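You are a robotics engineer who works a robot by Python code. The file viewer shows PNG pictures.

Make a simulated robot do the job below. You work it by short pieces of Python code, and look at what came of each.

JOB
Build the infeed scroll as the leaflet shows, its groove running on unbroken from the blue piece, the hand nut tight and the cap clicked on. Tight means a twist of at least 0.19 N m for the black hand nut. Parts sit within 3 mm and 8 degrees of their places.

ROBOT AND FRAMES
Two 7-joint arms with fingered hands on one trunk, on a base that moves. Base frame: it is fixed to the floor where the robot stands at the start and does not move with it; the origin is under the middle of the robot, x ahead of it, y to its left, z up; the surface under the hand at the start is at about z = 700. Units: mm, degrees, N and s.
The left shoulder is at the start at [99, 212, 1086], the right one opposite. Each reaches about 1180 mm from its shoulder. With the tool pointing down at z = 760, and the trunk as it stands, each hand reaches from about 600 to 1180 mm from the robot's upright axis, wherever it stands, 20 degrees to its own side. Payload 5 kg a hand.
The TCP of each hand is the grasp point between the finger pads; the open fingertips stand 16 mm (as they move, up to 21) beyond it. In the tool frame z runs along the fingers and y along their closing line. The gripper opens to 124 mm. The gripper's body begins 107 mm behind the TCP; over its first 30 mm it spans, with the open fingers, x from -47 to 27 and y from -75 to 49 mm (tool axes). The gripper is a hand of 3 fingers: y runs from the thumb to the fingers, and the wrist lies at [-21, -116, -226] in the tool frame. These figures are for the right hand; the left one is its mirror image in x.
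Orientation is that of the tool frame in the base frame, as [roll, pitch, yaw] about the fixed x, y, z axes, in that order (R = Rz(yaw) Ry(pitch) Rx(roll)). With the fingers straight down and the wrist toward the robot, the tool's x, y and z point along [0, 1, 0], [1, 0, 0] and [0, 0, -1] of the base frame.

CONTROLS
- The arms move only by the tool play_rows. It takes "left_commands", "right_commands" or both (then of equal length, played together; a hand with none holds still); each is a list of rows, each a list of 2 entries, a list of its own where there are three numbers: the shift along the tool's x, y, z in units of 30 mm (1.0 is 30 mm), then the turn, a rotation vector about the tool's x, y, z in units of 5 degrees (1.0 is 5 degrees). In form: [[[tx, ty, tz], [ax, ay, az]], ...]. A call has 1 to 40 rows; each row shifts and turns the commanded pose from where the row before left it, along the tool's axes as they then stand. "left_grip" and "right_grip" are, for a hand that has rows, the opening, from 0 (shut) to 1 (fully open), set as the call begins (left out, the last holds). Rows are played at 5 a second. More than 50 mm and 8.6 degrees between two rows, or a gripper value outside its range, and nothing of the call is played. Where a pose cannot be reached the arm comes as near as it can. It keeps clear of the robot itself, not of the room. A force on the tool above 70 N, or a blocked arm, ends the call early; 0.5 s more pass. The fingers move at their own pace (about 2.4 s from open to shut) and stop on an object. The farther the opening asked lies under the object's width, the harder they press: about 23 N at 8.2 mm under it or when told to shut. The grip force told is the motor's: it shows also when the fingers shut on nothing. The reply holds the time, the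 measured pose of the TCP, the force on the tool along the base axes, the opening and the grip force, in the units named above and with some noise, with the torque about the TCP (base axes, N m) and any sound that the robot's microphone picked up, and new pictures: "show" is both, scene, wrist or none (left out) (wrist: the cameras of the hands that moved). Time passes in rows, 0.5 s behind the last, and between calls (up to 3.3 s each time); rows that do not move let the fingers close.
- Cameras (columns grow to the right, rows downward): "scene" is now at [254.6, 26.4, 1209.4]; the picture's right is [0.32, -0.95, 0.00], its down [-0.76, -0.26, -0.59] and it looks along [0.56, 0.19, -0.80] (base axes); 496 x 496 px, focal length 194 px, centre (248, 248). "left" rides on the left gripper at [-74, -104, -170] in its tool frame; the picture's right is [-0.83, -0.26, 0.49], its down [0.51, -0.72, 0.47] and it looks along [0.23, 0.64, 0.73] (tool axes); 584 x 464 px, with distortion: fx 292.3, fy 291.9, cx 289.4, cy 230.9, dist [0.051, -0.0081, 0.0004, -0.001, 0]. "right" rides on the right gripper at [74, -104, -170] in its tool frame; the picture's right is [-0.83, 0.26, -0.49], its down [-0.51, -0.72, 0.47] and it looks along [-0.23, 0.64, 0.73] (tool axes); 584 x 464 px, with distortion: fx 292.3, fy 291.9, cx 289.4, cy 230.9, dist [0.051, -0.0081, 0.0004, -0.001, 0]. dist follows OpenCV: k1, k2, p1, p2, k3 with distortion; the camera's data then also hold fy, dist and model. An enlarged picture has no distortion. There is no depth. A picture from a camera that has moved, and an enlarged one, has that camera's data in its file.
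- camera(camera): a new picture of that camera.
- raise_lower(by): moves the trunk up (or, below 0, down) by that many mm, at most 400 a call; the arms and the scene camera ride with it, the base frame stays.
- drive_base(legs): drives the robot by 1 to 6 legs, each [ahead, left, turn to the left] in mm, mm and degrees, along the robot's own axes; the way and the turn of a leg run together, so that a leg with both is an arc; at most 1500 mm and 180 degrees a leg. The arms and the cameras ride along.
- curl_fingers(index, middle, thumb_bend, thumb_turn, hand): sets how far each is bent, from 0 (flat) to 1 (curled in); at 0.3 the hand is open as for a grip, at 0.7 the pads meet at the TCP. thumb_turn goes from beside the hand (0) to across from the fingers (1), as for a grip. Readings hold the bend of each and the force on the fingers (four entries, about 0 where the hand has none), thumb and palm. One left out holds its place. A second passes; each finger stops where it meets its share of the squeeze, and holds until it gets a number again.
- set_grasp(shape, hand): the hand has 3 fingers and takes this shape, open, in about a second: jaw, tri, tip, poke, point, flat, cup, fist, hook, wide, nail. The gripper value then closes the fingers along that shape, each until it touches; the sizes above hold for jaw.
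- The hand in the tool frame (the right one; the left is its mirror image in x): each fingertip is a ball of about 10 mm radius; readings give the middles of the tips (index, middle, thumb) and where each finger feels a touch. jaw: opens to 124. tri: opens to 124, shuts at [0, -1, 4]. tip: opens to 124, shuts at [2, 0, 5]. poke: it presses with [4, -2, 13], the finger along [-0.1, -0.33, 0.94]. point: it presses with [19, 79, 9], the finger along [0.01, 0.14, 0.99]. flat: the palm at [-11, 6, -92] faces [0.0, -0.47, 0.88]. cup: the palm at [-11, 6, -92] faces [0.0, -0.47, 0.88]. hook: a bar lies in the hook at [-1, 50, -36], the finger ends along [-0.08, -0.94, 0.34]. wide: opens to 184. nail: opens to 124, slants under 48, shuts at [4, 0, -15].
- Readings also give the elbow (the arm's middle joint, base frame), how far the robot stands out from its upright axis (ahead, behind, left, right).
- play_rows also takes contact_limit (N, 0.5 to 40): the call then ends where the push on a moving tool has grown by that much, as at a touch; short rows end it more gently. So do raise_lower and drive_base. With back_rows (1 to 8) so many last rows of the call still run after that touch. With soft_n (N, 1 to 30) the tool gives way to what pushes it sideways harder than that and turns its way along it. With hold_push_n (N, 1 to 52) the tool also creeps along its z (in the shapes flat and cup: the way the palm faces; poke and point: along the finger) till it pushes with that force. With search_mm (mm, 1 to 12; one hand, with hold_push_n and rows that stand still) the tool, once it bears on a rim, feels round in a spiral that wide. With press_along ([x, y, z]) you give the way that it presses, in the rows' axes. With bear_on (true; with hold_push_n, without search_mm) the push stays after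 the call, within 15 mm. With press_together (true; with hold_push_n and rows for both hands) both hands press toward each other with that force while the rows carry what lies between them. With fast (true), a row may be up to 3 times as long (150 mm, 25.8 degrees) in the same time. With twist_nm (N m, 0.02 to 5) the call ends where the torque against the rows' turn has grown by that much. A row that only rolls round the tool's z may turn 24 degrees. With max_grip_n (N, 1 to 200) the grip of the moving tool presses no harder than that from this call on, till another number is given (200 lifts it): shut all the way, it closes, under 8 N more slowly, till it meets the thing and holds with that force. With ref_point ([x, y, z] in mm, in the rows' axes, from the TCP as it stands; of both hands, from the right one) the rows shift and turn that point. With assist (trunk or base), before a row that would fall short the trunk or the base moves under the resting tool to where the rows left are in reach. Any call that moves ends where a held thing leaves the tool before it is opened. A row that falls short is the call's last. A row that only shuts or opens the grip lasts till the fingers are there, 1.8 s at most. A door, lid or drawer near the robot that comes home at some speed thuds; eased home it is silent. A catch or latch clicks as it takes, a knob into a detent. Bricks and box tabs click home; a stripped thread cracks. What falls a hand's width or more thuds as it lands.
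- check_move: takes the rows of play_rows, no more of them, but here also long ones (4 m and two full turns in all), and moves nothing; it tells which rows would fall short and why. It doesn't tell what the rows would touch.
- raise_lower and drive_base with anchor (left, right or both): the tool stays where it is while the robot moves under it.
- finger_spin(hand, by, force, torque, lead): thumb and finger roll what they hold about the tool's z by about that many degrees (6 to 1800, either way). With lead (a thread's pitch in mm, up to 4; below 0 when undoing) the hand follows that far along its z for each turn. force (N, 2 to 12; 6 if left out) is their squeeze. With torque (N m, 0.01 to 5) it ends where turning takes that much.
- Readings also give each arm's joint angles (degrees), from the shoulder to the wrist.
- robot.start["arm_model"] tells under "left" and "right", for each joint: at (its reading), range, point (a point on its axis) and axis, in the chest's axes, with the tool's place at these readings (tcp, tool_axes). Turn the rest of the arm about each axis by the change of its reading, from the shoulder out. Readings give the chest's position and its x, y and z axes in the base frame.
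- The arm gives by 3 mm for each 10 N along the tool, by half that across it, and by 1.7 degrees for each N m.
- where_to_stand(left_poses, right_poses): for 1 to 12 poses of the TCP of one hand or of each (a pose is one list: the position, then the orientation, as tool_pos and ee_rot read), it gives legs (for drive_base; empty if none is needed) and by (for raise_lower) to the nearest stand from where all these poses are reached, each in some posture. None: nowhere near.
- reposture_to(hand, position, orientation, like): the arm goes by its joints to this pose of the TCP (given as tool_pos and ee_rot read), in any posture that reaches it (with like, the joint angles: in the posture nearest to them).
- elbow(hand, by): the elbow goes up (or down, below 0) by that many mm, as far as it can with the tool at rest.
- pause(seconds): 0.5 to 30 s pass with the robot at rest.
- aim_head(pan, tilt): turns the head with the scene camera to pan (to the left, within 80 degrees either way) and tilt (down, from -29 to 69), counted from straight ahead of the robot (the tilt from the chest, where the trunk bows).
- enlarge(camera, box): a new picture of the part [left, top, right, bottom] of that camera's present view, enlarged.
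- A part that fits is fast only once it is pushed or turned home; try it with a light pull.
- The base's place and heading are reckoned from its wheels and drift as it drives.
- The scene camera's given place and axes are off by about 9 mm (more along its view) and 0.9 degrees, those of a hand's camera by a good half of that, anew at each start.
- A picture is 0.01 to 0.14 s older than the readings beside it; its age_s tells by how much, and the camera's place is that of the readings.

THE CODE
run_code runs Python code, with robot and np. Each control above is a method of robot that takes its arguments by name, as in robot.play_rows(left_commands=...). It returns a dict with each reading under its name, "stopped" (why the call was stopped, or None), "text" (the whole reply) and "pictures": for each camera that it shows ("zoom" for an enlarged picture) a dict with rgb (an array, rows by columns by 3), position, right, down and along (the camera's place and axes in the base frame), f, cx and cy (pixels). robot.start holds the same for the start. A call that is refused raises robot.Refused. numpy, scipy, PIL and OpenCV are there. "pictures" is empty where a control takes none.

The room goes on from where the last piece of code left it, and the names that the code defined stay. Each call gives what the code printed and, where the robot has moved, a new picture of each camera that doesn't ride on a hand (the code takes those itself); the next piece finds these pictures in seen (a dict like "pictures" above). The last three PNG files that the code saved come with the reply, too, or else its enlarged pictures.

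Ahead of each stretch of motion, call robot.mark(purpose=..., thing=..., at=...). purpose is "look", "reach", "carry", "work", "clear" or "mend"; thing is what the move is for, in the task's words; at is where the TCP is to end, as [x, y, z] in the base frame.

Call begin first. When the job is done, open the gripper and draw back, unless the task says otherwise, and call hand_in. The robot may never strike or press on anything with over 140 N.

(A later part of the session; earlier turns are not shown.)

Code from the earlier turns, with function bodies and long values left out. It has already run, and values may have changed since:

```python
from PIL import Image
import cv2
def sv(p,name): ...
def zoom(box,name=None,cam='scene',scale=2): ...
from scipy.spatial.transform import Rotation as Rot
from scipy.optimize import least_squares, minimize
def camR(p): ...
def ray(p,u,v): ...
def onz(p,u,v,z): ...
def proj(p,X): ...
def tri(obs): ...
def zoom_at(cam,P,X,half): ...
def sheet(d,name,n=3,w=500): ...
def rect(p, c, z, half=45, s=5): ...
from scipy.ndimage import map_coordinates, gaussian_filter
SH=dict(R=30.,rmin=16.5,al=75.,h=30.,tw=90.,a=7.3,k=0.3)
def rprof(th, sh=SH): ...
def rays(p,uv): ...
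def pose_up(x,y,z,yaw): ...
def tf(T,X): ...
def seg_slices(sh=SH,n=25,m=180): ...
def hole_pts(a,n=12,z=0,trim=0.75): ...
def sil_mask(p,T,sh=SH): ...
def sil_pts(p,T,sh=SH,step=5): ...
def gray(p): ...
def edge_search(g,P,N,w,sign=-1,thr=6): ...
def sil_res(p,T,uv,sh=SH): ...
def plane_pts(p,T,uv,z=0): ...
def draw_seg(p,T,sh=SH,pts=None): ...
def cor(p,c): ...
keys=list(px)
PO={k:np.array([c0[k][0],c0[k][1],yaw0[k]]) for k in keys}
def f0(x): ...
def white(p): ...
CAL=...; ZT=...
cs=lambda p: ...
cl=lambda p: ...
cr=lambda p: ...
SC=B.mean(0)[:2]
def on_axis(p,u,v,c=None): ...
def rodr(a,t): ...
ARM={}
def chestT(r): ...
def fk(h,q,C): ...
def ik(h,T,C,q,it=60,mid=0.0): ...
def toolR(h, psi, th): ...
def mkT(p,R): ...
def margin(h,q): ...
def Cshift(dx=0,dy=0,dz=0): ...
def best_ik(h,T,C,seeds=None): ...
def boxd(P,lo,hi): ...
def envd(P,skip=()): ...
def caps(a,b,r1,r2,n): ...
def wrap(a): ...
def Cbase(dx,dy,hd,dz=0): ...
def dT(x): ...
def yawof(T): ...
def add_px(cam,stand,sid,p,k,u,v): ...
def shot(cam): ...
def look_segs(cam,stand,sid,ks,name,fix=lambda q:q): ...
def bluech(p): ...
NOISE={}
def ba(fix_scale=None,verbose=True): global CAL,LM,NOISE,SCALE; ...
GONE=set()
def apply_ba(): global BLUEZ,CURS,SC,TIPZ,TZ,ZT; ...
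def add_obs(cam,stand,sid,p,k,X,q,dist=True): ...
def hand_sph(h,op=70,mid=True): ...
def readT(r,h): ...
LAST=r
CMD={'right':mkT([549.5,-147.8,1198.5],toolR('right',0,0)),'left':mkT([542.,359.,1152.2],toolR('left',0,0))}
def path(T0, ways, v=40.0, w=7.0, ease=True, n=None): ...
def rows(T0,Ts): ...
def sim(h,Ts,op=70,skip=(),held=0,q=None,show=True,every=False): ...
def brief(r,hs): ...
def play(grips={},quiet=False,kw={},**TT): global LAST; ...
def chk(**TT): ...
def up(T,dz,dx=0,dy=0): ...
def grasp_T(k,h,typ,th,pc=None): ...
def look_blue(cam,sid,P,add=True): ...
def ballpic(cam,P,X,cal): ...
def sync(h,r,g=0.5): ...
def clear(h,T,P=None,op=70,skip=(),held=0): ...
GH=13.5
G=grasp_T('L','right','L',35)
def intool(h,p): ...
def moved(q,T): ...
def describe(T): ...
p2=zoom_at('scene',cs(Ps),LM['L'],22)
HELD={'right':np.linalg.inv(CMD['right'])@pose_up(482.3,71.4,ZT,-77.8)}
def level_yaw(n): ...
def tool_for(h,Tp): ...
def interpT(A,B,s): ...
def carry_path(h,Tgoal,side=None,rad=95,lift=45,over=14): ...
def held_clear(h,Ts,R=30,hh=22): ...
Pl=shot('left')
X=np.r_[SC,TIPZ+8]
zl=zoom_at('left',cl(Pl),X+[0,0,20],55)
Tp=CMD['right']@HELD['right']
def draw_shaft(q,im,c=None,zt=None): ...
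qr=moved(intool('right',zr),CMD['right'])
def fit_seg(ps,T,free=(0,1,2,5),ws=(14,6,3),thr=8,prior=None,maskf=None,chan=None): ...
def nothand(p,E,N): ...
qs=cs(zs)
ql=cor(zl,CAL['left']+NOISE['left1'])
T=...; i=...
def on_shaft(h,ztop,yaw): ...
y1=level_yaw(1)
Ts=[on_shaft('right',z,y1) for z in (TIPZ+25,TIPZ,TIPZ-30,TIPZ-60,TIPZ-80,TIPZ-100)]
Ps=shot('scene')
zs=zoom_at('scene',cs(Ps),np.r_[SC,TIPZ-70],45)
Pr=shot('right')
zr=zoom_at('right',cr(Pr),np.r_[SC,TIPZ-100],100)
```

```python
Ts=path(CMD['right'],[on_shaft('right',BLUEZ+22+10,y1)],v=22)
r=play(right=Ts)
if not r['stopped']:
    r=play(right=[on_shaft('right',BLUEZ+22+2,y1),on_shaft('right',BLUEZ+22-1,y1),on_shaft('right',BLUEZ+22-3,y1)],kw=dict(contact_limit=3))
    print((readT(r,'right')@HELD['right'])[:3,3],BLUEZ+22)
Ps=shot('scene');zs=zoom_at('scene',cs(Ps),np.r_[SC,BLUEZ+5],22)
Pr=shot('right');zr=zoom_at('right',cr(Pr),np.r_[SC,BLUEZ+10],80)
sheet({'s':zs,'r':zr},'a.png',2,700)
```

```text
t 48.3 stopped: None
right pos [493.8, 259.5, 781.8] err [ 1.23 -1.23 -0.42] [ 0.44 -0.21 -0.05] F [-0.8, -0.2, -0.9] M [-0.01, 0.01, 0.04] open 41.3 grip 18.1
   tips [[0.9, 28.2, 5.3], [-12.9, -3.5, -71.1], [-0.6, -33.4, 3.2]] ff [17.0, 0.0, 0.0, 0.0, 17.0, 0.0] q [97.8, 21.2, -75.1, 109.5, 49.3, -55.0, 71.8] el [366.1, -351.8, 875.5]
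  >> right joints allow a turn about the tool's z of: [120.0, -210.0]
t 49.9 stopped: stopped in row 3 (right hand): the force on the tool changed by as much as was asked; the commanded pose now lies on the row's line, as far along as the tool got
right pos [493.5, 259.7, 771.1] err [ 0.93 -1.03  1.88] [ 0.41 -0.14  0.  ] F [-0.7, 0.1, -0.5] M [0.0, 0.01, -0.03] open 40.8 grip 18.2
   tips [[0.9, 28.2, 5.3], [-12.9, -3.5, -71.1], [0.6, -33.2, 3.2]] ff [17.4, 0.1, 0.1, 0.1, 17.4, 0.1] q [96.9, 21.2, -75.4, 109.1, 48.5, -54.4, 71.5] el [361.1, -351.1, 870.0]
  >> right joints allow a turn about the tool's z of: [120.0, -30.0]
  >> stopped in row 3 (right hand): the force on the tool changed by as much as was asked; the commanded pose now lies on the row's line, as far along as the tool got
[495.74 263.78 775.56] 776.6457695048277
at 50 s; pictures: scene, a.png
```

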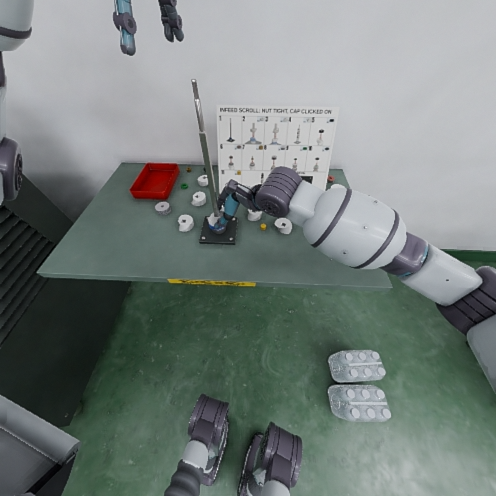

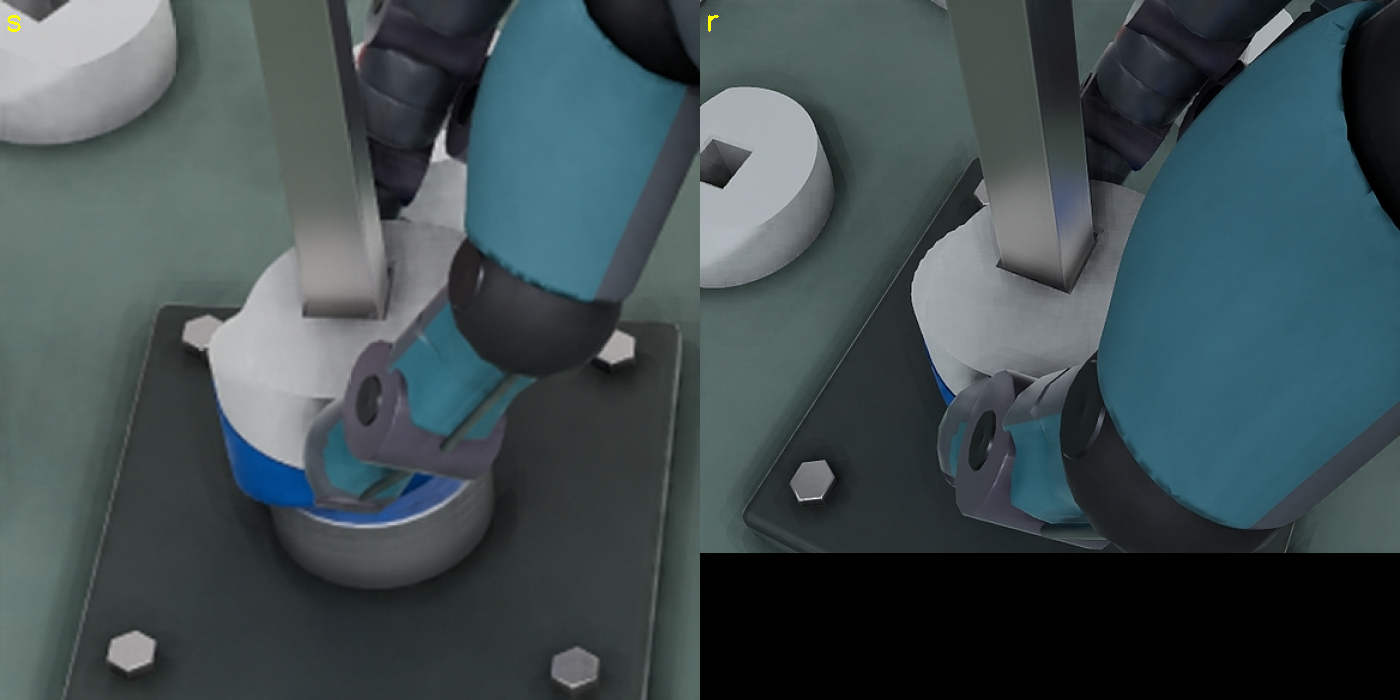

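```python
CMD['right'][2,3]=771.0
NST=1;apply_ba()
C=chestT(LAST);SEED={h:ARM[h]['q0'] for h in ARM}
def loc(n): return level_yaw(n)-90*(22-GH)/22
for h,psi,ths in (('right',26.8,(35,)),('right',116.8,(35,-40,-45,-50)),('left',26.8,(30,35,45)),('left',-63.2,(35,-45))):
    for th in ths:
        out=[]
        for z in (800,930,1135):
            T=mkT([SC[0],SC[1],z],toolR(h,psi,th));sc,q,P=best_ik(h,T,C,[SEED[h]]);out.append((round(sc),clear(h,T,P,44,('stack','plate')+tuple(keys))[:2]))
        print(h,psi,th,out)
for k in keys:
    if k in GONE: continue
    for h in (['left'] if k in 'ABC' else ['left','right'] if k in 'DE' else ['right']):
        for typ in 'GL':
            for th in (35,-45):
                T=grasp_T(k,h,typ,th);sc,q,P=best_ik(h,T,C,[SEED[h]]);c_=clear(h,T,P,66,(k,)+tuple(GONE))
                if sc>5 and c_[0][0]>-25: print(k,h,typ,round(np.degrees(np.arctan2(T[1,1],T[0,1]))),th,round(sc),np.round(q).astype(int),c_)
```

```text
right 26.8 35 [(34, [(12, 'shaft', 'tip'), (95, 'table', 'hand')]), (33, [(12, 'shaft', 'tip'), (99, 'table', 'tip')]), (38, [(22, 'shaft', 'tip'), (99, 'table', 'tip')])]
right 116.8 35 [(17, [(12, 'shaft', 'tip'), (95, 'table', 'hand')]), (15, [(12, 'shaft', 'tip'), (99, 'table', 'tip')]), (5, [(22, 'shaft', 'tip'), (99, 'table', 'tip')])]
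right 116.8 -40 [(32, [(2, 'shaft', 'hand'), (92, 'table', 'hand')]), (31, [(2, 'shaft', 'hand'), (99, 'table', 'tip')]), (35, [(22, 'shaft', 'tip'), (99, 'table', 'tip')])]
right 116.8 -45 [(30, [(4, 'shaft', 'hand'), (92, 'table', 'hand')]), (29, [(4, 'shaft', 'hand'), (99, 'table', 'tip')]), (35, [(23, 'shaft', 'tip'), (99, 'table', 'tip')])]
right 116.8 -50 [(29, [(7, 'shaft', 'hand'), (91, 'table', 'hand')]), (26, [(7, 'shaft', 'hand'), (99, 'table', 'tip')]), (33, [(23, 'shaft', 'tip'), (99, 'table', 'tip')])]
left 26.8 30 [(7, [(12, 'shaft', 'tip'), (95, 'table', 'hand')]), (5, [(12, 'shaft', 'tip'), (99, 'table', 'tip')]), (14, [(22, 'shaft', 'tip'), (99, 'table', 'tip')])]
left 26.8 35 [(7, [(12, 'shaft', 'tip'), (95, 'table', 'hand')]), (5, [(12, 'shaft', 'tip'), (99, 'table', 'tip')]), (13, [(22, 'shaft', 'tip'), (99, 'table', 'tip')])]
left 26.8 45 [(8, [(12, 'shaft', 'tip'), (94, 'table', 'hand')]), (5, [(12, 'shaft', 'tip'), (99, 'table', 'tip')]), (11, [(23, 'shaft', 'tip'), (99, 'table', 'tip')])]
left -63.2 35 [(29, [(12, 'shaft', 'tip'), (95, 'table', 'hand')]), (24, [(12, 'shaft', 'tip'), (99, 'table', 'tip')]), (16, [(22, 'shaft', 'tip'), (99, 'table', 'tip')])]
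left -63.2 -45 [(4, [(4, 'shaft', 'hand'), (92, 'table', 'hand')]), (2, [(4, 'shaft', 'hand'), (99, 'table', 'tip')]), (10, [(23, 'shaft', 'tip'), (99, 'table', 'tip')])]
A left G -62 35 26 [ 69  60 -32  86 114 -89 -37] [(2, 'plate', 'hand'), (13, 'table', 'hand'), (39, 'stack', 'hand')]
A left G -62 -45 12 [ 36  88 -29 132  15 -28   8] [(-2, 'plate', 'hand'), (9, 'stack', 'hand'), (9, 'table', 'hand')]
B left G -98 -45 43 [  48   59  -11  101   99  -57 -108] [(9, 'table', 'hand'), (13, 'D', 'hand'), (29, 'plate', 'hand')]
B left L 82 35 18 [ 50  38 -15 118  -3 -97 111] [(-6, 'table', 'arm'), (2, 'shaft', 'hand'), (15, 'D', 'hand')]
C left L -9 35 47 [ 75  46 -19  68  87 -68  -5] [(13, 'table', 'hand'), (14, 'nut', 'hand'), (30, 'green', 'hand')]
D left L -144 -45 21 [  73   48  -29   82  111  -94 -140] [(2, 'plate', 'hand'), (9, 'table', 'hand'), (12, 'stack', 'hand')]
D right G 36 35 32 [ 94   9 -67  80  67 -51  34] [(9, 'leaf', 'hand'), (11, 'plate', 'hand'), (13, 'table', 'hand')]
D right G 36 -45 12 [108 -11 -95  78  18 -93  39] [(-16, 'shaft', 'arm'), (5, 'plate', 'hand'), (10, 'table', 'hand')]
E left G -69 35 27 [ 90  37 -50  72 107 -88 -32] [(5, 'leaf', 'hand'), (10, 'F', 'hand'), (13, 'table', 'hand')]
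E left G -69 -45 22 [ 70  52 -49 122  29 -52 -21] [(7, 'shaft', 'hand'), (9, 'plate', 'hand'), (9, 'table', 'hand')]
E right L 111 35 11 [ 109  -11  -71   23  108 -104  -63] [(-10, 'leaf', 'hand'), (11, 'F', 'hand'), (13, 'table', 'hand')]
E right L 111 -45 41 [101  28 -82 103  59 -35 -48] [(5, 'plate', 'hand'), (10, 'table', 'hand'), (17, 'J', 'hand')]
F right L 66 35 36 [ 98  13 -56  56  99 -78 -24] [(-2, 'leaf', 'hand'), (13, 'table', 'hand'), (23, 'G', 'hand')]
F right L 66 -45 41 [ 99  23 -81 103  17 -63   6] [(10, 'table', 'hand'), (14, 'J', 'hand'), (19, 'leaf', 'tip')]
G right G 101 -45 46 [ 99  40 -77  98  71 -33 -61] [(10, 'table', 'hand'), (14, 'F', 'hand'), (29, 'K', 'hand')]
G right L -79 35 9 [  68   -1  -37   94  -31 -106  113] [(-7, 'table', 'arm'), (19, 'F', 'hand'), (30, 'K', 'hand')]
H right G -8 35 54 [ 92  31 -53  73  57 -47  50] [(13, 'table', 'hand'), (24, 'bear', 'tip'), (26, 'I', 'hand')]
I right G 102 -45 51 [ 94  47 -67  93  92 -37 -87] [(10, 'table', 'hand'), (26, 'G', 'hand'), (34, 'K', 'hand')]
I right L -78 35 10 [  78   21  -47   98   -6 -105  125] [(13, 'table', 'hand'), (32, 'G', 'hand'), (51, 'K', 'hand')]
J right G 5 35 31 [ 81  37 -59 113  39 -57  74] [(13, 'table', 'hand'), (26, 'F', 'hand'), (42, 'G', 'hand')]
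J right G 5 -45 10 [ 126    3 -114   95   47 -105   75] [(-9, 'stack', 'hand'), (7, 'F', 'hand'), (9, 'shaft', 'hand')]
K right G 53 35 44 [ 86  36 -50  84  98 -71 -10] [(13, 'table', 'hand'), (17, 'G', 'hand'), (22, 'disc', 'hand')]
K right G 53 -45 24 [ 95  40 -80 120  11 -73  16] [(10, 'table', 'hand'), (28, 'J', 'hand'), (29, 'disc', 'tip')]
at 50 s; pictures: none, as the robot has not moved
```

```python
Gi=np.linalg.inv(G);q=moved(cs(p2),Gi)
def on_x(q,u,v,x):
    d=ray(q,u,v);o=q['position'];return o+d*(x-o[0])/d[0]
k=496/700
print('mid DIP',on_x(q,500*k,160*k,-2),'mid PIP',on_x(q,358*k,103*k,-4),'idx DIP',on_x(q,227*k,201*k,14),'idx PIP',on_x(q,257*k,53*k,18),'thumb IP',on_x(q,598*k,393*k,13))
def release_path(h,nexts,back=55,rise=35,dwell=2):
    T0=CMD[h];z=T0[:3,2];d=-z[:2]/np.linalg.norm(z[:2])
    W=up(T0,rise,*(d*back))
    return [T0]*dwell+path(T0,[W]+list(nexts))
GJ=grasp_T('J','right','G',35);GA=grasp_T('A','left','G',35)
Tr=release_path('right',[up(GJ,60)],back=70,rise=35);sim('right',Tr+path(Tr[-1],[GJ]),op=77,skip=('J',))
Tl=path(CMD['left'],[up(GA,50)]);sim('left',Tl+path(Tl[-1],[GA]),op=66,skip=('A',))
n=max(len(Tr),len(Tl));chk(right=Tr+[Tr[-1]]*(n-len(Tr)),left=Tl+[Tl[-1]]*(n-len(Tl)))
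```

```text
mid DIP [ -2.    -1.2  -43.64] mid PIP [ -4.    31.27 -37.24] idx DIP [ 14.    39.89 -11.07] idx PIP [ 18.    46.52 -41.66] thumb IP [ 13.   -44.72 -20.06]
right 14 rows; margin 29 q [ 87  39 -67 113  39 -53  80] [(5, ('stack', 'tip'), 0), (13, ('table', 'hand'), 13), (20, ('shaft', 'hand'), 0), (22, ('F', 'hand'), 13), (27, ('F', 'tip'), 11)]
left 15 rows; margin 6 q [ 70  61 -35  86 115 -88 -38] [(2, ('plate', 'hand'), 14), (6, ('plate', 'tip'), 13), (13, ('table', 'hand'), 14), (39, ('stack', 'hand'), 11), (46, ('stack', 'tip'), 9)]
every row is in reach
left fingertips at the last pose, as now bent (base frame): [[509.0, 319.0, 770.0], [527.0, 328.0, 755.0], [449.0, 449.0, 767.0]]
right fingertips at the last pose, as now bent (base frame): [[615.0, 61.0, 775.0], [587.0, 3.0, 828.0], [553.0, 55.0, 776.0]]
at 50 s; pictures: scene
```

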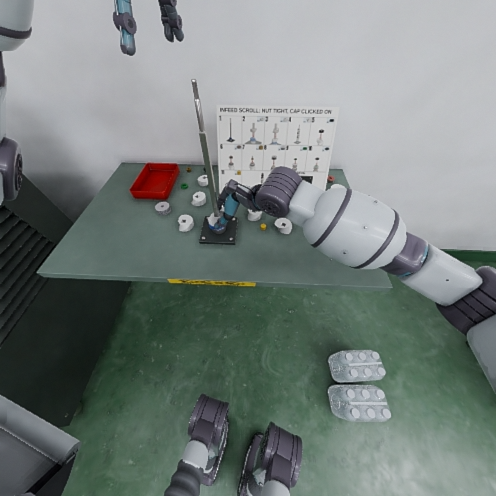

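```python
def hand_sph(h,op=70,mid=True):
    y=op/2+9;e=np.clip((68-op)/26,0,1);a=5+7*e;b=5+13*e
    def cylx(x0,x1,yy,z,r): return np.array([[x0+r*.55,yy,z,r*1.05],[x1-r*.55,yy,z,r*1.05]])
    S=[caps([0.5,y,5],[3,y+a,-11],9.5,9.5,2),cylx(-8,14,y+a,-11,9),caps([3,y+a,-11],[6,y+b,-42],9.5,10,3),cylx(-6,18,y+b,-42,10),
       caps([0,-y-1,4],[0,-y-a-2,-20],11.5,11,2),cylx(-13,13,-y-a-2,-20,11),caps([0,-y-a-2,-20],[3,-52,-55],12,17,3),caps([3,-52,-55],[3,-45,-100],19,22,3),
       caps([6,y+b,-42],[12,32,-90],11,14,3),
       caps([-20,32,-90],[-16,31,-37],14,11,4),cylx(-29,-3,31,-37,10),caps([-16,31,-37],[-15,-1,-44],9,9,3),cylx(-27,-2,-1,-44,9),caps([-15,-1,-44],[-13,-3,-70],10,10,3),
       caps([3,20,-105],[0,-60,-150],24,28,5),caps([-22,20,-105],[-22,-60,-150],22,28,5),
       caps([-21,-70,-165],[-21,-116,-226],42,52,3),caps([74,-104,-170],[20,-95,-185],25,20,3)]
    S=np.vstack(S)
    if h=='left': S[:,0]*=-1
    return S
def clear(h,T,P=None,op=70,skip=(),held=0):
    S=hand_sph(h,op)
    lab=['tip' if S[i,2]>-25 else 'cam' if i>=len(S)-3 else 'wrist' if i>=len(S)-6 else 'hand' for i in range(len(S))]
    X=np.c_[tf(T,S[:,:3]),S[:,3]]
    if P is not None:
        m=P[5]*.5+P[4]*.5
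        F=np.vstack([caps(P[5],m,50,80,4),caps(m,P[4],80,70,3),caps(P[4],P[3],70,70,3),caps(P[3],P[2],75,75,6)]);X=np.vstack([X,F]);lab+=['arm']*len(F)
    D=envd(X[:,:3],skip);out=[]
    for k,v in D.items():
        d=v-X[:,3]
        if k=='table': d=np.where(np.array(lab)=='tip',99,d)
        i=d.argmin();out.append((round(float(d[i])),k,lab[i]))
    return sorted(out)[:3]
lst=lambda T:[float(x) for x in T[:3,3]]
robot.mark(purpose='clear',thing='scroll segment 1',at=lst(Tr[-1]))
r=play(right=Tr,grips={'right':0.6});sync('right',r,0.4)
def check_stack(n,name='a.png',extra={}):
    Ps=shot('scene');z=zoom_at('scene',cs(Ps),np.r_[SC,BLUEZ+22*n-22],22);q=cs(z)
    T0=pose_up(SC[0],SC[1],BLUEZ+22*n,level_yaw(n));im=q['rgb'].copy()
    cv2.polylines(im,[np.round(proj(q,tf(T0,seg_slices(SH,2)[0]))*16).astype(np.int32)],True,(255,0,0),1,cv2.LINE_AA,4)
    sheet(dict({'seen':z['rgb'],'wanted':im},**extra),name,2+len(extra),496)
check_stack(1)
```

```text
t 53.6 stopped: None
right pos [586.9, 53.8, 779.8] err [ 1.12 -2.8   1.61] [ 0.31 -0.06 -0.18] F [-0.1, -0.8, 0.9] M [-0.03, 0.03, 0.0] open 73.0 grip 0.0
   tips [[0.2, 47.0, 5.2], [-13.5, -4.7, -57.1], [0.0, -47.9, 2.9]] ff [0.0, 0.0, 0.0, 0.1, 0.0, 0.0] q [93.5, 40.5, -68.1, 115.4, 43.7, -55.8, 81.5] el [291.1, -498.3, 888.3]
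  >> right joints allow a turn about the tool's z of: [110.0, -40.0]
at 54 s; pictures: scene, a.png
```

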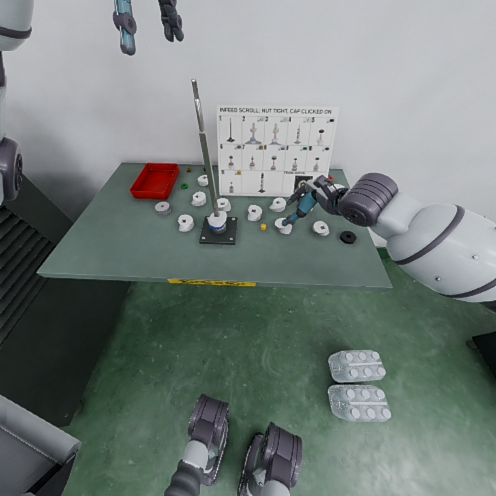

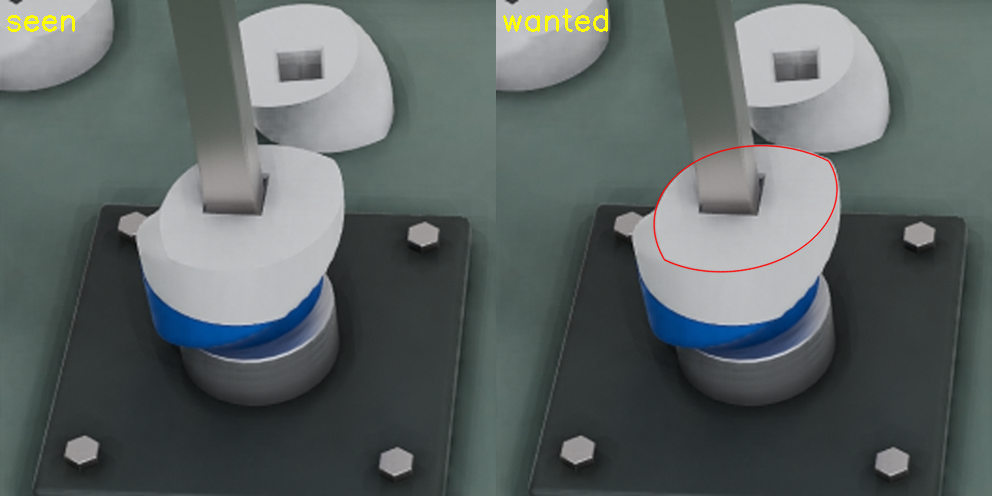

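```python
PCs={'right':np.array([0.2,-0.4,5.]),'left':np.array([-0.2,-0.4,5.])}
GA=grasp_T('A','left','G',35,PCs['left'])
robot.mark(purpose='reach',thing='scroll segment 2',at=lst(GA))
LAST=r=robot.set_grasp(shape='tip',hand='left');print(r['left_fingertips'],r['left_tool_pos'])
Tl=path(CMD['left'],[up(GA,45)]);sim('left',Tl+path(Tl[-1],[GA]),op=64,skip=('A',))
r=play(left=Tl,grips={'left':0.52});sync('left',r,0.4)
Pl=shot('left');Image.fromarray(Pl['rgb']).resize((1168,928),Image.LANCZOS).save('a.png')
o=look_segs('left',1,'left2',[k for k in keys if k not in GONE],'b.png')
```

```text
[[-1.1, 70.5, 2.8], [13.7, -3.8, -50.8], [-0.4, -71.9, 1.9]] [541.4, 358.9, 1152.8]
left 14 rows; margin 6 q [ 70  61 -35  86 115 -88 -37] [(7, ('plate', 'tip'), 13), (24, ('table', 'hand'), 13), (40, ('stack', 'tip'), 11), (60, ('shaft', 'tip'), 10), (99, ('table', 'tip'), 0)]
t 57.7 stopped: None
left pos [484.7, 385.3, 763.5] err [-0.65 -0.34  0.31] [-0.07 -0.04 -0.09] F [0.0, 1.1, 1.1] M [0.01, 0.02, 0.0] open 64.5 grip 0.1
   tips [[-0.4, 42.1, 4.8], [13.5, -4.1, -56.9], [0.4, -43.4, 4.1]] ff [0.0, 0.1, 0.0, 0.1, 0.0, 0.0] q [69.6, 60.5, -28.4, 88.6, 114.5, -92.3, -33.0] el [123.6, 618.5, 892.1]
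  >> left joints allow a turn about the tool's z of: [60.0, -220.0]
left A [ 1.79 -0.46 -0.52] 0.2 97 97
left B [ 0.97 -0.47  0.84] -1.2 46 46
D fail
left E [ 1.36 -0.21  0.09] -0.3 152 153
left F [ 1.27 -0.45  0.17] -0.0 205 207
left G [ 1.51 -1.01  0.09] -0.1 142 142
left H [  9.79 -15.51  -5.3 ] -1.7 36 40
left I [ 1.19 -0.48  0.58] 0.3 61 64
left J [ 1.51 -0.51 -0.01] -0.5 137 137
left K [ 1.36 -0.58  0.28] -0.0 112 115
at 58 s; pictures: scene, a.png, b.png
```

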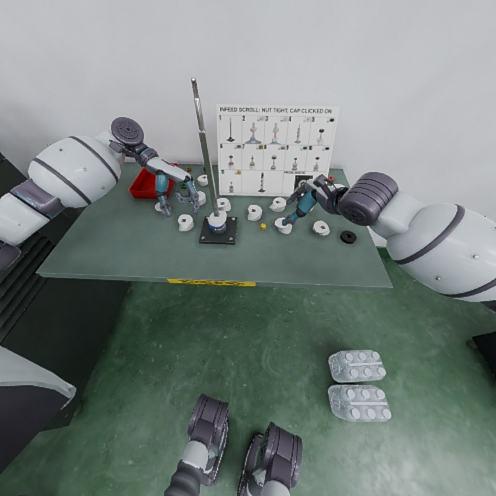

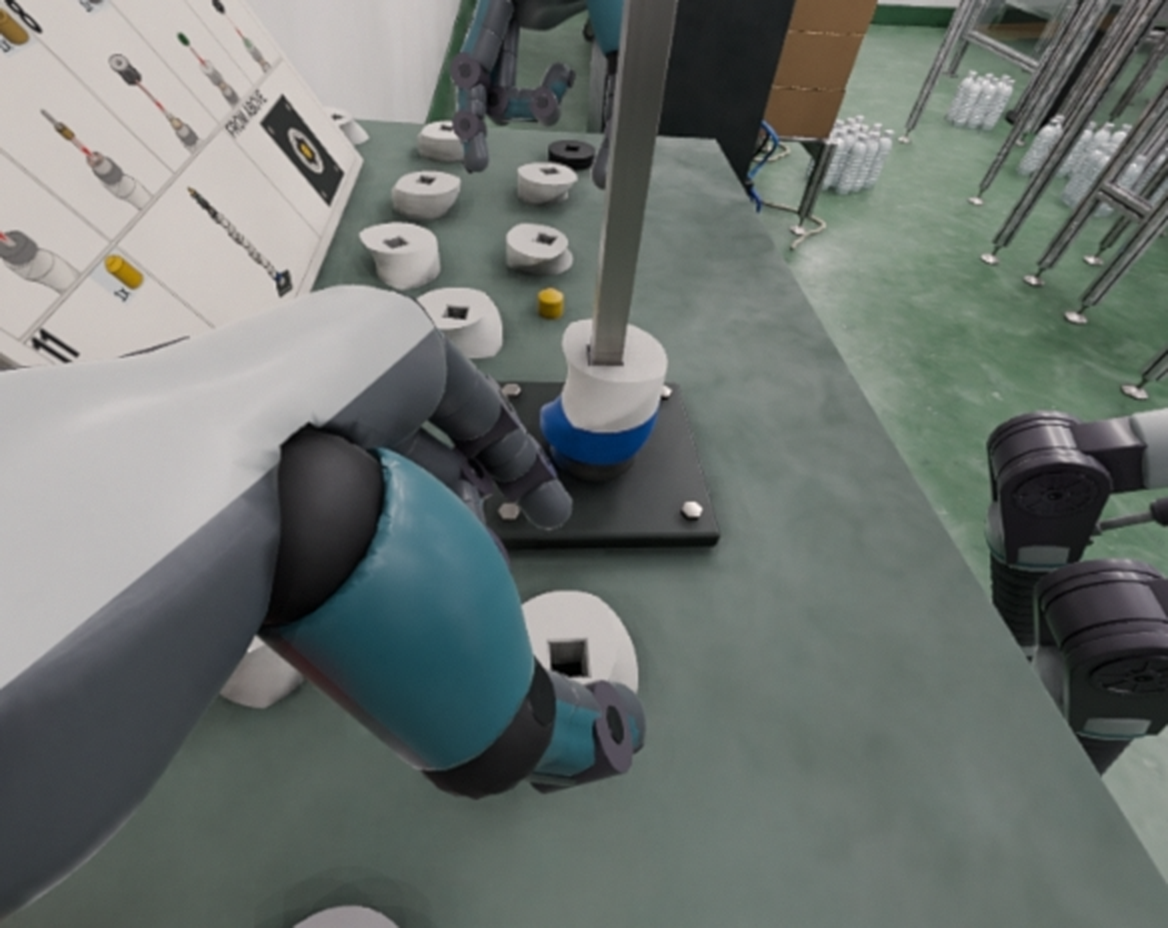

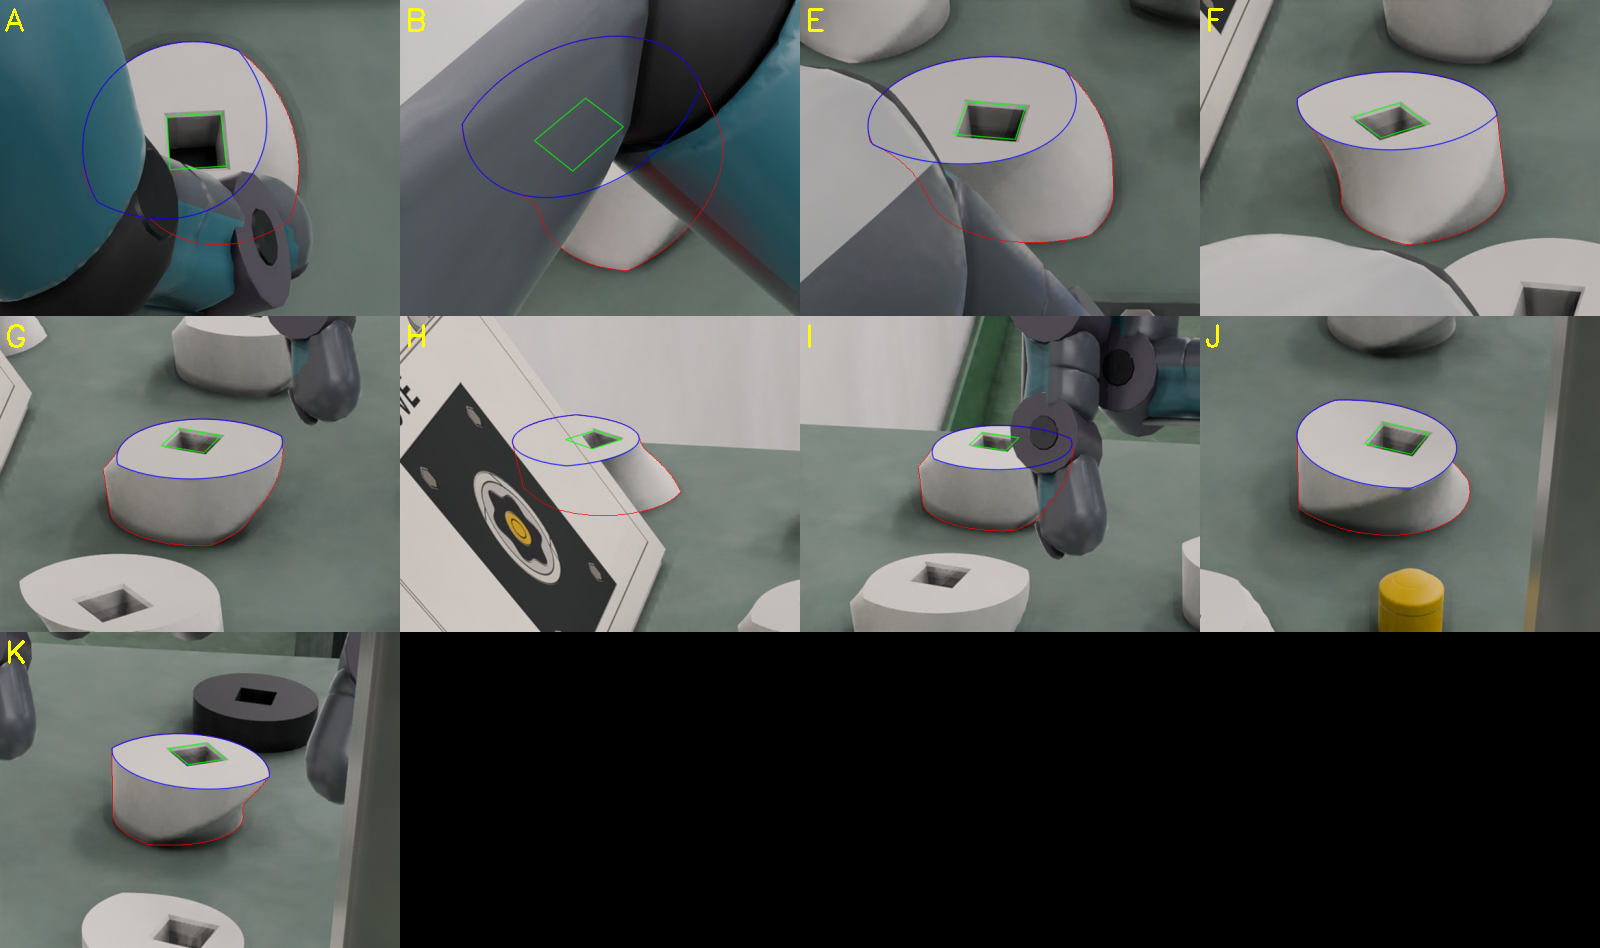

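```python
for k in 'AEFGJK': add_obs(*o[k][:7])
o4=look_segs('right',1,'right4',[k for k in keys if k not in GONE],'b.png')
for k,v in o4.items():
    if v[8]['n']>85 and v[8]['n']>0.93*v[8]['tot']: add_obs(*v[:7])
s=ba();s=ba(1.017);apply_ba()
def locate(h,o,sid,apply=True):
    p=next(iter(o.values()))[3];q=cor(p,CAL[h]+NOISE[sid]);t=intool(h,p)
    Rm=camR(q)@camR(t).T;T=mkT(q['position']-Rm@t['position'],Rm)
    print(h,'tool seen at',T[:3,3],'minus CMD',T[:3,3]-CMD[h][:3,3],np.degrees(Rot.from_matrix(Rm@CMD[h][:3,:3].T).as_rotvec()))
    if apply: CMD[h]=interpT(CMD[h],T,0.8)
locate('left',o,'left2');locate('right',o4,'right4')
```

```text
right B [ 1.42  0.6  -0.04] -0.4 247 250
right C [1.46 0.28 0.03] -0.1 151 151
right D [ 1.2   0.42 -0.06] -0.4 302 302
right E [ 1.04  0.59 -0.27] -0.5 284 284
right F [ 0.96  0.55 -0.43] -0.5 189 190
right G [-65.95   6.73  63.53] -9.6 13 14
H fail
right I [-221.14   98.75  232.53] -29.2 46 46
right J [-3.53 -1.98  8.08] -6.6 73 87
right K [ 0.46  0.62 -0.1 ] 0.1 116 117
cost 22.134030191795794 scale 1.0162 +- 0.0015 R 29.923753933441464 h 22.018012341448387 table 700.9303026017448 +- 1.3885594679184279 base [-0.62  0.17  0.  ]
scene [-0.46  0.32 -0.24 -4.77  3.41 -7.71] [0.05 0.06 0.07 0.8  1.2  0.87]
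left [-0.08 -0.14  0.21 -0.33 -1.8   2.71] [0.06 0.08 0.08 0.79 1.07 0.84]
right [-0.3   0.37 -0.27  4.11  2.6  -1.69] [0.06 0.08 0.08 0.61 1.04 0.92]
tip [ 495.32  264.31 1110.36] [0.67 0.51 1.16] blue [495.32 264.31 743.85]
cost 22.27259688975575 scale 1.0170 +- 0.0001 R 29.946955244100657 h 22.035083954373963 table 700.5095283173202 +- 1.1493589989622373 base [-0.51  0.17  0.  ]
scene [-0.46  0.32 -0.24 -4.76  3.67 -7.86] [0.05 0.06 0.07 0.8  1.09 0.83]
left [-0.08 -0.14  0.21 -0.4  -1.65  2.67] [0.06 0.08 0.08 0.78 1.03 0.84]
right [-0.3   0.37 -0.27  4.22  2.81 -1.66] [0.06 0.08 0.08 0.58 0.96 0.92]
tip [ 495.31  264.38 1110.24] [0.67 0.5  1.14] blue [495.31 264.38 743.47]
left tool seen at [484.65 383.82 764.57] minus CMD [-0.44 -1.69  1.26] [-0.08 -0.09 -0.06]
right tool seen at [587.19  55.05 777.58] minus CMD [ 0.96 -0.43 -1.25] [ 0.16 -0.03  0.01]
at 58 s; pictures: b.png
```

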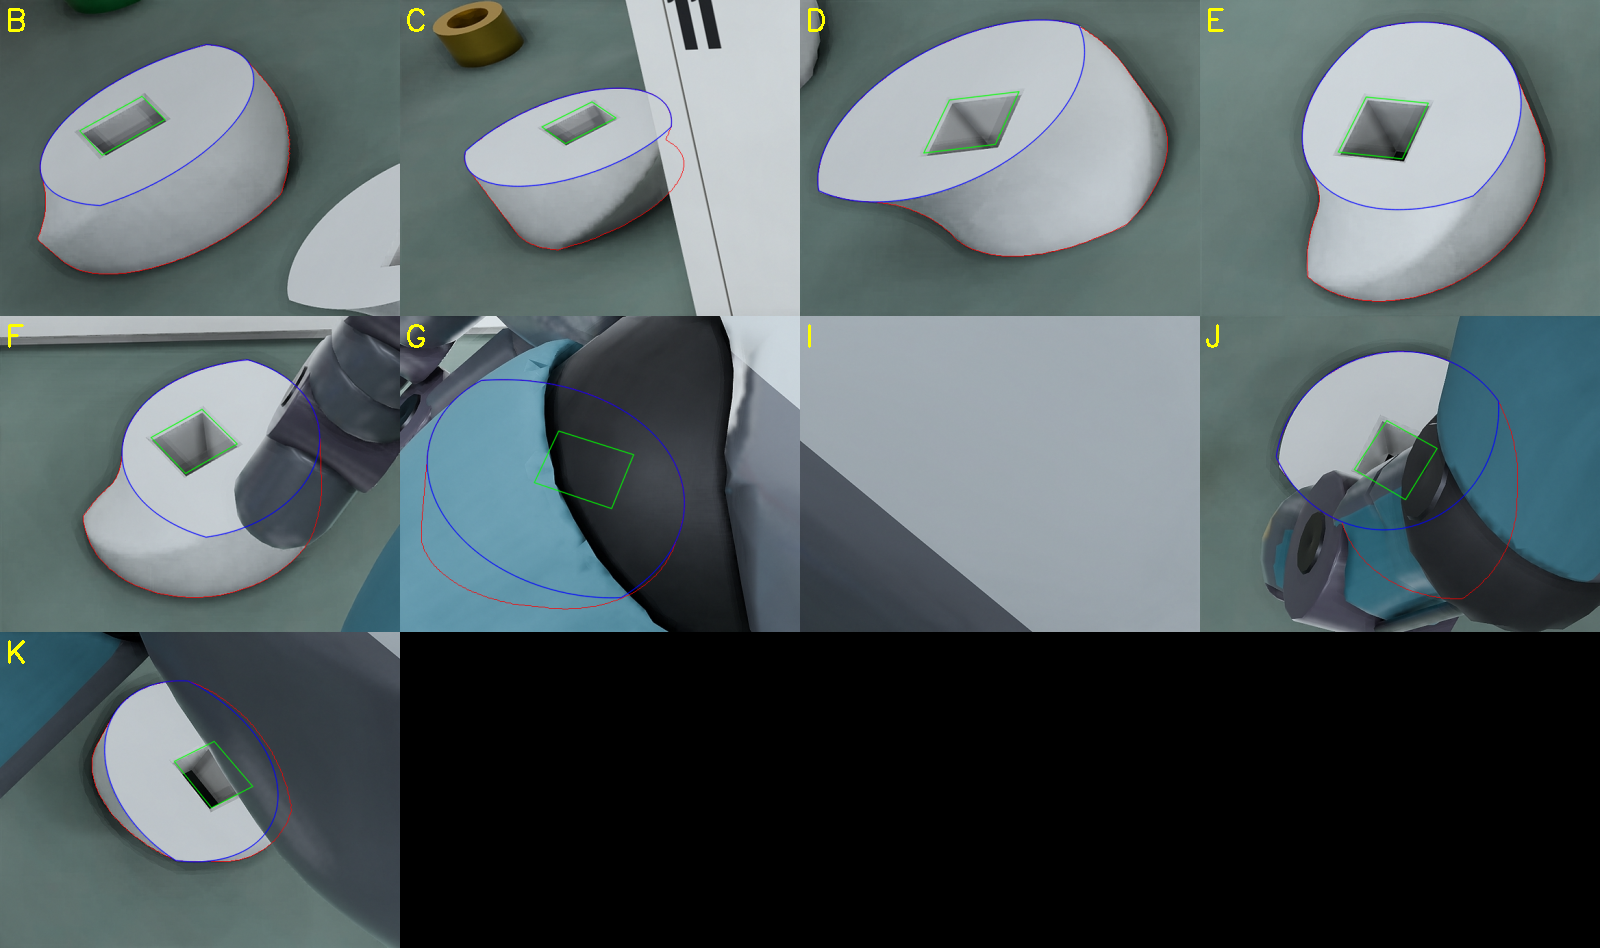

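```python
def stopfix(h,r,T0,Ts):
    # after a stop the commanded pose lies on the path, as far as the tool got
    m=np.array(r[h+'_tool_pos']);best=None
    for A,B in zip([T0]+Ts[:-1],Ts):
        d=B[:3,3]-A[:3,3];s=np.clip((m-A[:3,3])@d/(d@d+1e-9),0,1);e=np.linalg.norm(A[:3,3]+s*d-m)
        if best is None or e<best[0]: best=(e,interpT(A,B,s))
    CMD[h]=best[1]
def go(h,Ts,grip=None,quiet=False,**kw):
    T0=CMD[h].copy();r=play(grips={} if grip is None else {h:grip},kw=kw,quiet=quiet,**{h:Ts})
    if r['stopped']: stopfix(h,r,T0,list(Ts))
    return r
def view_held(h,Tp,faint=False,use_scene=True,name='a.png',prior=(2,2,2,2,2,2.)):
    X=tf(Tp,np.array([0,0,-11.]));ps=[]
    P=shot(h);zr=zoom_at(h,moved(intool(h,P),CMD[h]),X,66);ps.append(moved(intool(h,zr),CMD[h]))
    if use_scene:
        P=shot('scene');q=cs(zoom_at('scene',cs(P),X-[0,0,8*faint],26 if faint else 20));q['faint']=faint;ps.append(q)
    T,i=fit_seg(ps,Tp,free=range(6),ws=(12,6,3),maskf=nothand,prior=np.array(prior))
    print('held:',describe(T),'shift',T[:3,3]-Tp[:3,3],'dyaw %.1f'%wrap(yawof(T)-yawof(Tp)),i['each'])
    ims={n:draw_seg(q,T,SH,E) for n,q,E in zip('ws',ps,i['obs'])}
    if faint: ims={n:draw_shaft(q,ims[n]) for n,q in zip('ws',ps)}
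    sheet(ims,name,2,584)
    return T,i
def grip_seg(h,k,use_scene=True):
    r=go(h,[CMD[h]],0.2,max_grip_n=18)
    T,i=view_held(h,pose_up(PO[k][0],PO[k][1],ZT,PO[k][2]),use_scene=use_scene,prior=(2,2,.5,1,1,2.))
    HELD[h]=np.linalg.inv(CMD[h])@T;GONE.add(k)
    return r,T
def to_top(h,n,side=None,run=True,**k):
    Tg=on_shaft(h,TIPZ+7+22,level_yaw(n));Ts=carry_path(h,Tg,side,**k);q=sim(h,Ts,op=44);held_clear(h,Ts)
    sim(h,[on_shaft(h,z,level_yaw(n)) for z in np.linspace(TIPZ,BLUEZ+22*n,10)],op=44,skip=('stack',),q=q)
    t=chk(**{h:Ts+[on_shaft(h,z,level_yaw(n)) for z in np.linspace(TIPZ,BLUEZ+22*n,10)]})
    if not run: return Ts
    assert t.startswith('every row')
    robot.mark(purpose='carry',thing='scroll segment %d'%n,at=lst(on_shaft(h,BLUEZ+22*n,level_yaw(n))))
    r=go(h,Ts);assert not r['stopped']
    return view_held(h,CMD[h]@HELD[h],faint=True,name='b.png')
GA=grasp_T('A','left','G',35,PCs['left'])
robot.mark(purpose='reach',thing='scroll segment 2',at=lst(GA))
r=go('left',path(CMD['left'],[GA],v=20),contact_limit=5);assert not r['stopped']
r,T=grip_seg('left','A');assert 36<r['left_opening']<48
T,i=to_top('left',2)
```

```text
t 60.0 stopped: None
left pos [485.9, 386.1, 715.8] err [-0.1   0.89 -2.19] [-0.07 -0.04 -0.09] F [0.6, -0.2, 0.3] M [0.02, 0.02, -0.04] open 64.5 grip 0.1
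   tips [[-0.4, 42.1, 4.8], [13.5, -4.1, -56.9], [0.4, -43.4, 4.1]] ff [0.1, 0.0, 0.0, 0.0, 0.0, 0.1] q [67.7, 59.1, -30.0, 86.0, 112.8, -90.4, -36.8] el [122.4, 610.9, 877.8]
  >> left joints allow a turn about the tool's z of: [110.0, -220.0]
t 61.5 stopped: None
left pos [486.5, 386.6, 718.0] err [0.5  1.39 0.01] [ 0.05 -0.09 -0.15] F [-0.4, -0.1, -0.7] M [0.04, -0.01, 0.01] open 43.7 grip 17.5
   tips [[-1.1, 30.2, 5.0], [12.2, -4.9, -65.0], [0.1, -31.8, 2.6]] ff [16.6, 0.0, 0.0, 0.0, 16.5, 0.0] q [67.6, 59.1, -30.0, 86.0, 112.8, -90.4, -36.8] el [122.0, 612.2, 881.1]
  >> left joints allow a turn about the tool's z of: [110.0, -220.0]
held: pos [479.97 391.36 722.41] tilt(x,y) [ 0.22 -0.35] yaw -27.8 shift [-0.09  1.5  -0.13] dyaw -0.8 [(116, 117), (129, 132)]
left 15 rows; margin 8 q [114  55 -43  92 128 -99   0] [(16, ('shaft', 'tip'), 14), (23, ('plate', 'tip'), 0), (44, ('stack', 'tip'), 0), (44, ('table', 'hand'), 0), (99, ('table', 'tip'), 3)]
held part to shaft 7.0 [65. 64. 62. 60. 53. 40. 24. 19. 17. 13. 10.  8.]
left 10 rows; margin 18 q [ 86  60 -49  96 118 -80 -24] [(2, ('shaft', 'tip'), 0), (63, ('plate', 'tip'), 9), (88, ('D', 'hand'), 9), (99, ('table', 'tip'), 0), (225, ('leaf', 'wrist'), 4)]
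every row is in reach
left fingertips at the last pose, as now bent (base frame): [[513.0, 232.0, 789.0], [542.0, 287.0, 838.0], [485.0, 288.0, 790.0]]
t 65.0 stopped: None
left pos [502.7, 258.6, 1131.8] err [ 1.41  0.46 -3.08] [ 0.07  0.07 -0.01] F [0.0, 0.8, -0.5] M [0.01, 0.0, -0.03] open 43.7 grip 17.7
   tips [[-1.1, 30.2, 5.0], [12.7, -3.3, -71.9], [0.1, -31.8, 2.6]] ff [16.5, 0.0, 0.0, 0.0, 16.5, 0.1] q [110.5, 52.4, -37.8, 91.6, 125.2, -101.5, 1.7] el [262.8, 575.6, 1027.3]
  >> left joints allow a turn about the tool's z of: [60.0, -120.0]
held: pos [ 495.57  263.68 1138.44] tilt(x,y) [ 0.09 -0.33] yaw -29.8 shift [ 0.26 -0.7  -0.8 ] dyaw -1.4 [(110, 117), (73, 121)]
at 65 s; pictures: scene, a.png, b.png
```

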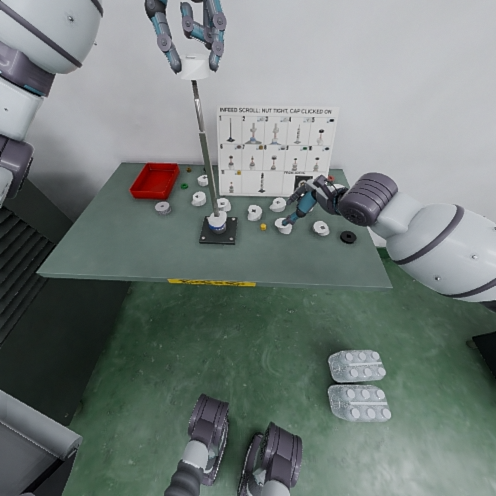

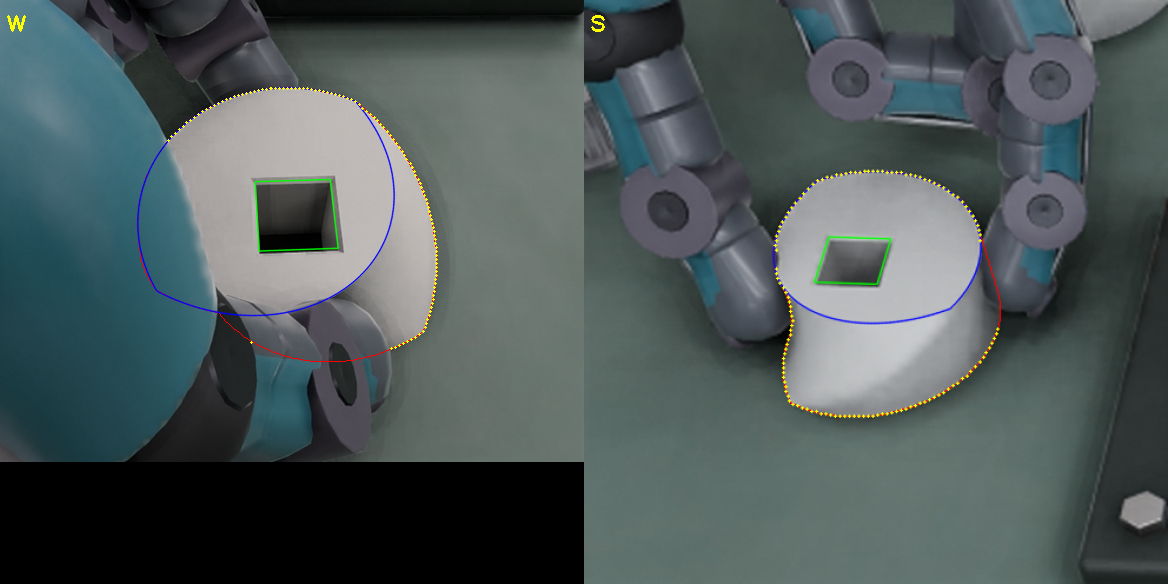

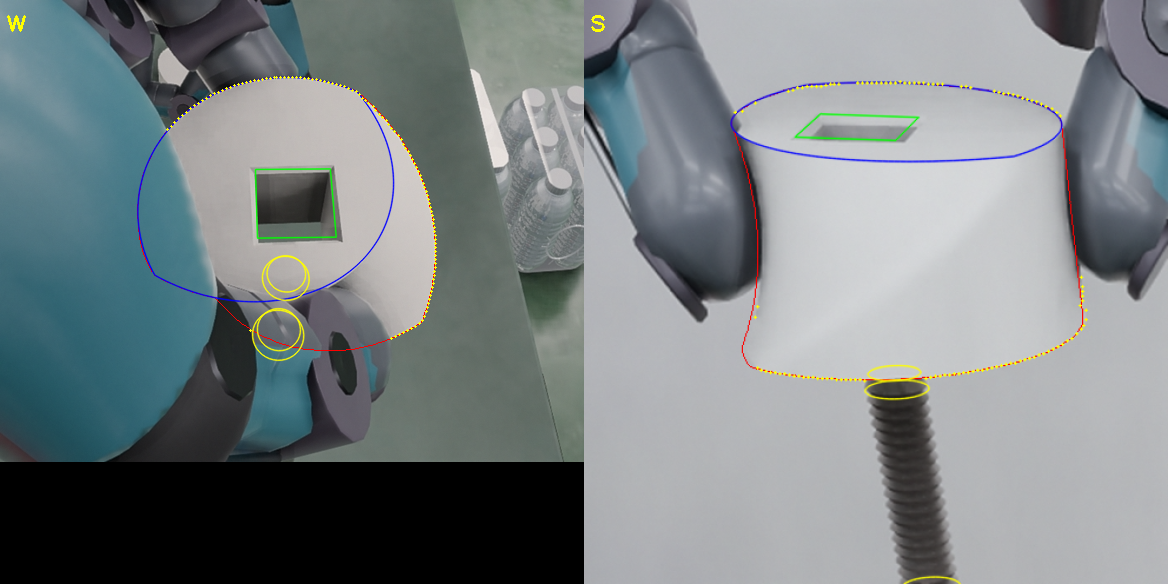

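```python
Tq,i=fit_seg([ql],pose_up(494.03,264.18,1139.28,-118.3),free=range(6),ws=(5,3),maskf=nothand,prior=np.array([1,1,.3,.5,.5,2.]))
k=584/800
c=plane_pts(ql,Tq,np.array([(405,206),(565,322),(432,446),(280,321)])*k);print(c,np.linalg.norm(c[:,:2]-c[:,:2].mean(0),axis=1)/2**.5,np.degrees(np.arctan2(c[:,1]-c[:,1].mean(),c[:,0]-c[:,0].mean())))
g=gray(ql)
for side in range(4):
    an=np.pi/4+side*np.pi/2;e=np.array([np.cos(an),np.sin(an),0]);f=np.array([-e[1],e[0],0]);aa=np.arange(6,10,.1)
    v=[np.mean(map_coordinates(g,proj(ql,tf(Tq,a*e+np.linspace(-4,4,15)[:,None]*f+[0,0,min(0,a-8.4)]))[:,::-1].T,order=1)) for a in aa]
    print(side,np.round(v).astype(int))
```

```text
[[ -0.02  11.58   0.  ]
 [ 11.9   -0.04   0.  ]
 [  0.16 -11.86   0.  ]
 [-11.88  -0.12   0.  ]] [8.27 8.39 8.31 8.43] [  90.27    0.35  -89.43 -179.94]
0 [ 83  84  85  86  88  89  91  93  95  97  99 101 106 123 146 160 163 164 164 164 164 164 165 164 163 162 162 162 162 161 161 161 161 161 161 161 161 161 161
 161]
1 [103 105 107 109 111 112 114 116 117 119 121 123 126 138 159 174 177 177 178 178 178 178 178 174 166 161 159 158 159 159 159 159 159 159 159 159 159 159 159
 159]
2 [ 90  90  90  90  90  90  91  91  91  91  91  90  91  94 101 108 114 117 118 119 120 120 123 130 143 159 169 172 172 172 172 172 172 172 172 172 172 172 172
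 172]
3 [ 80  80  80  80  80  80  80  79  79  78  78  77  80  86  96 107 113 115 116 116 116 116 119 127 140 156 163 164 164 164 164 164 164 164 164 164 164 164 164
 164]
at 65 s; pictures: none, as the robot has not moved
```

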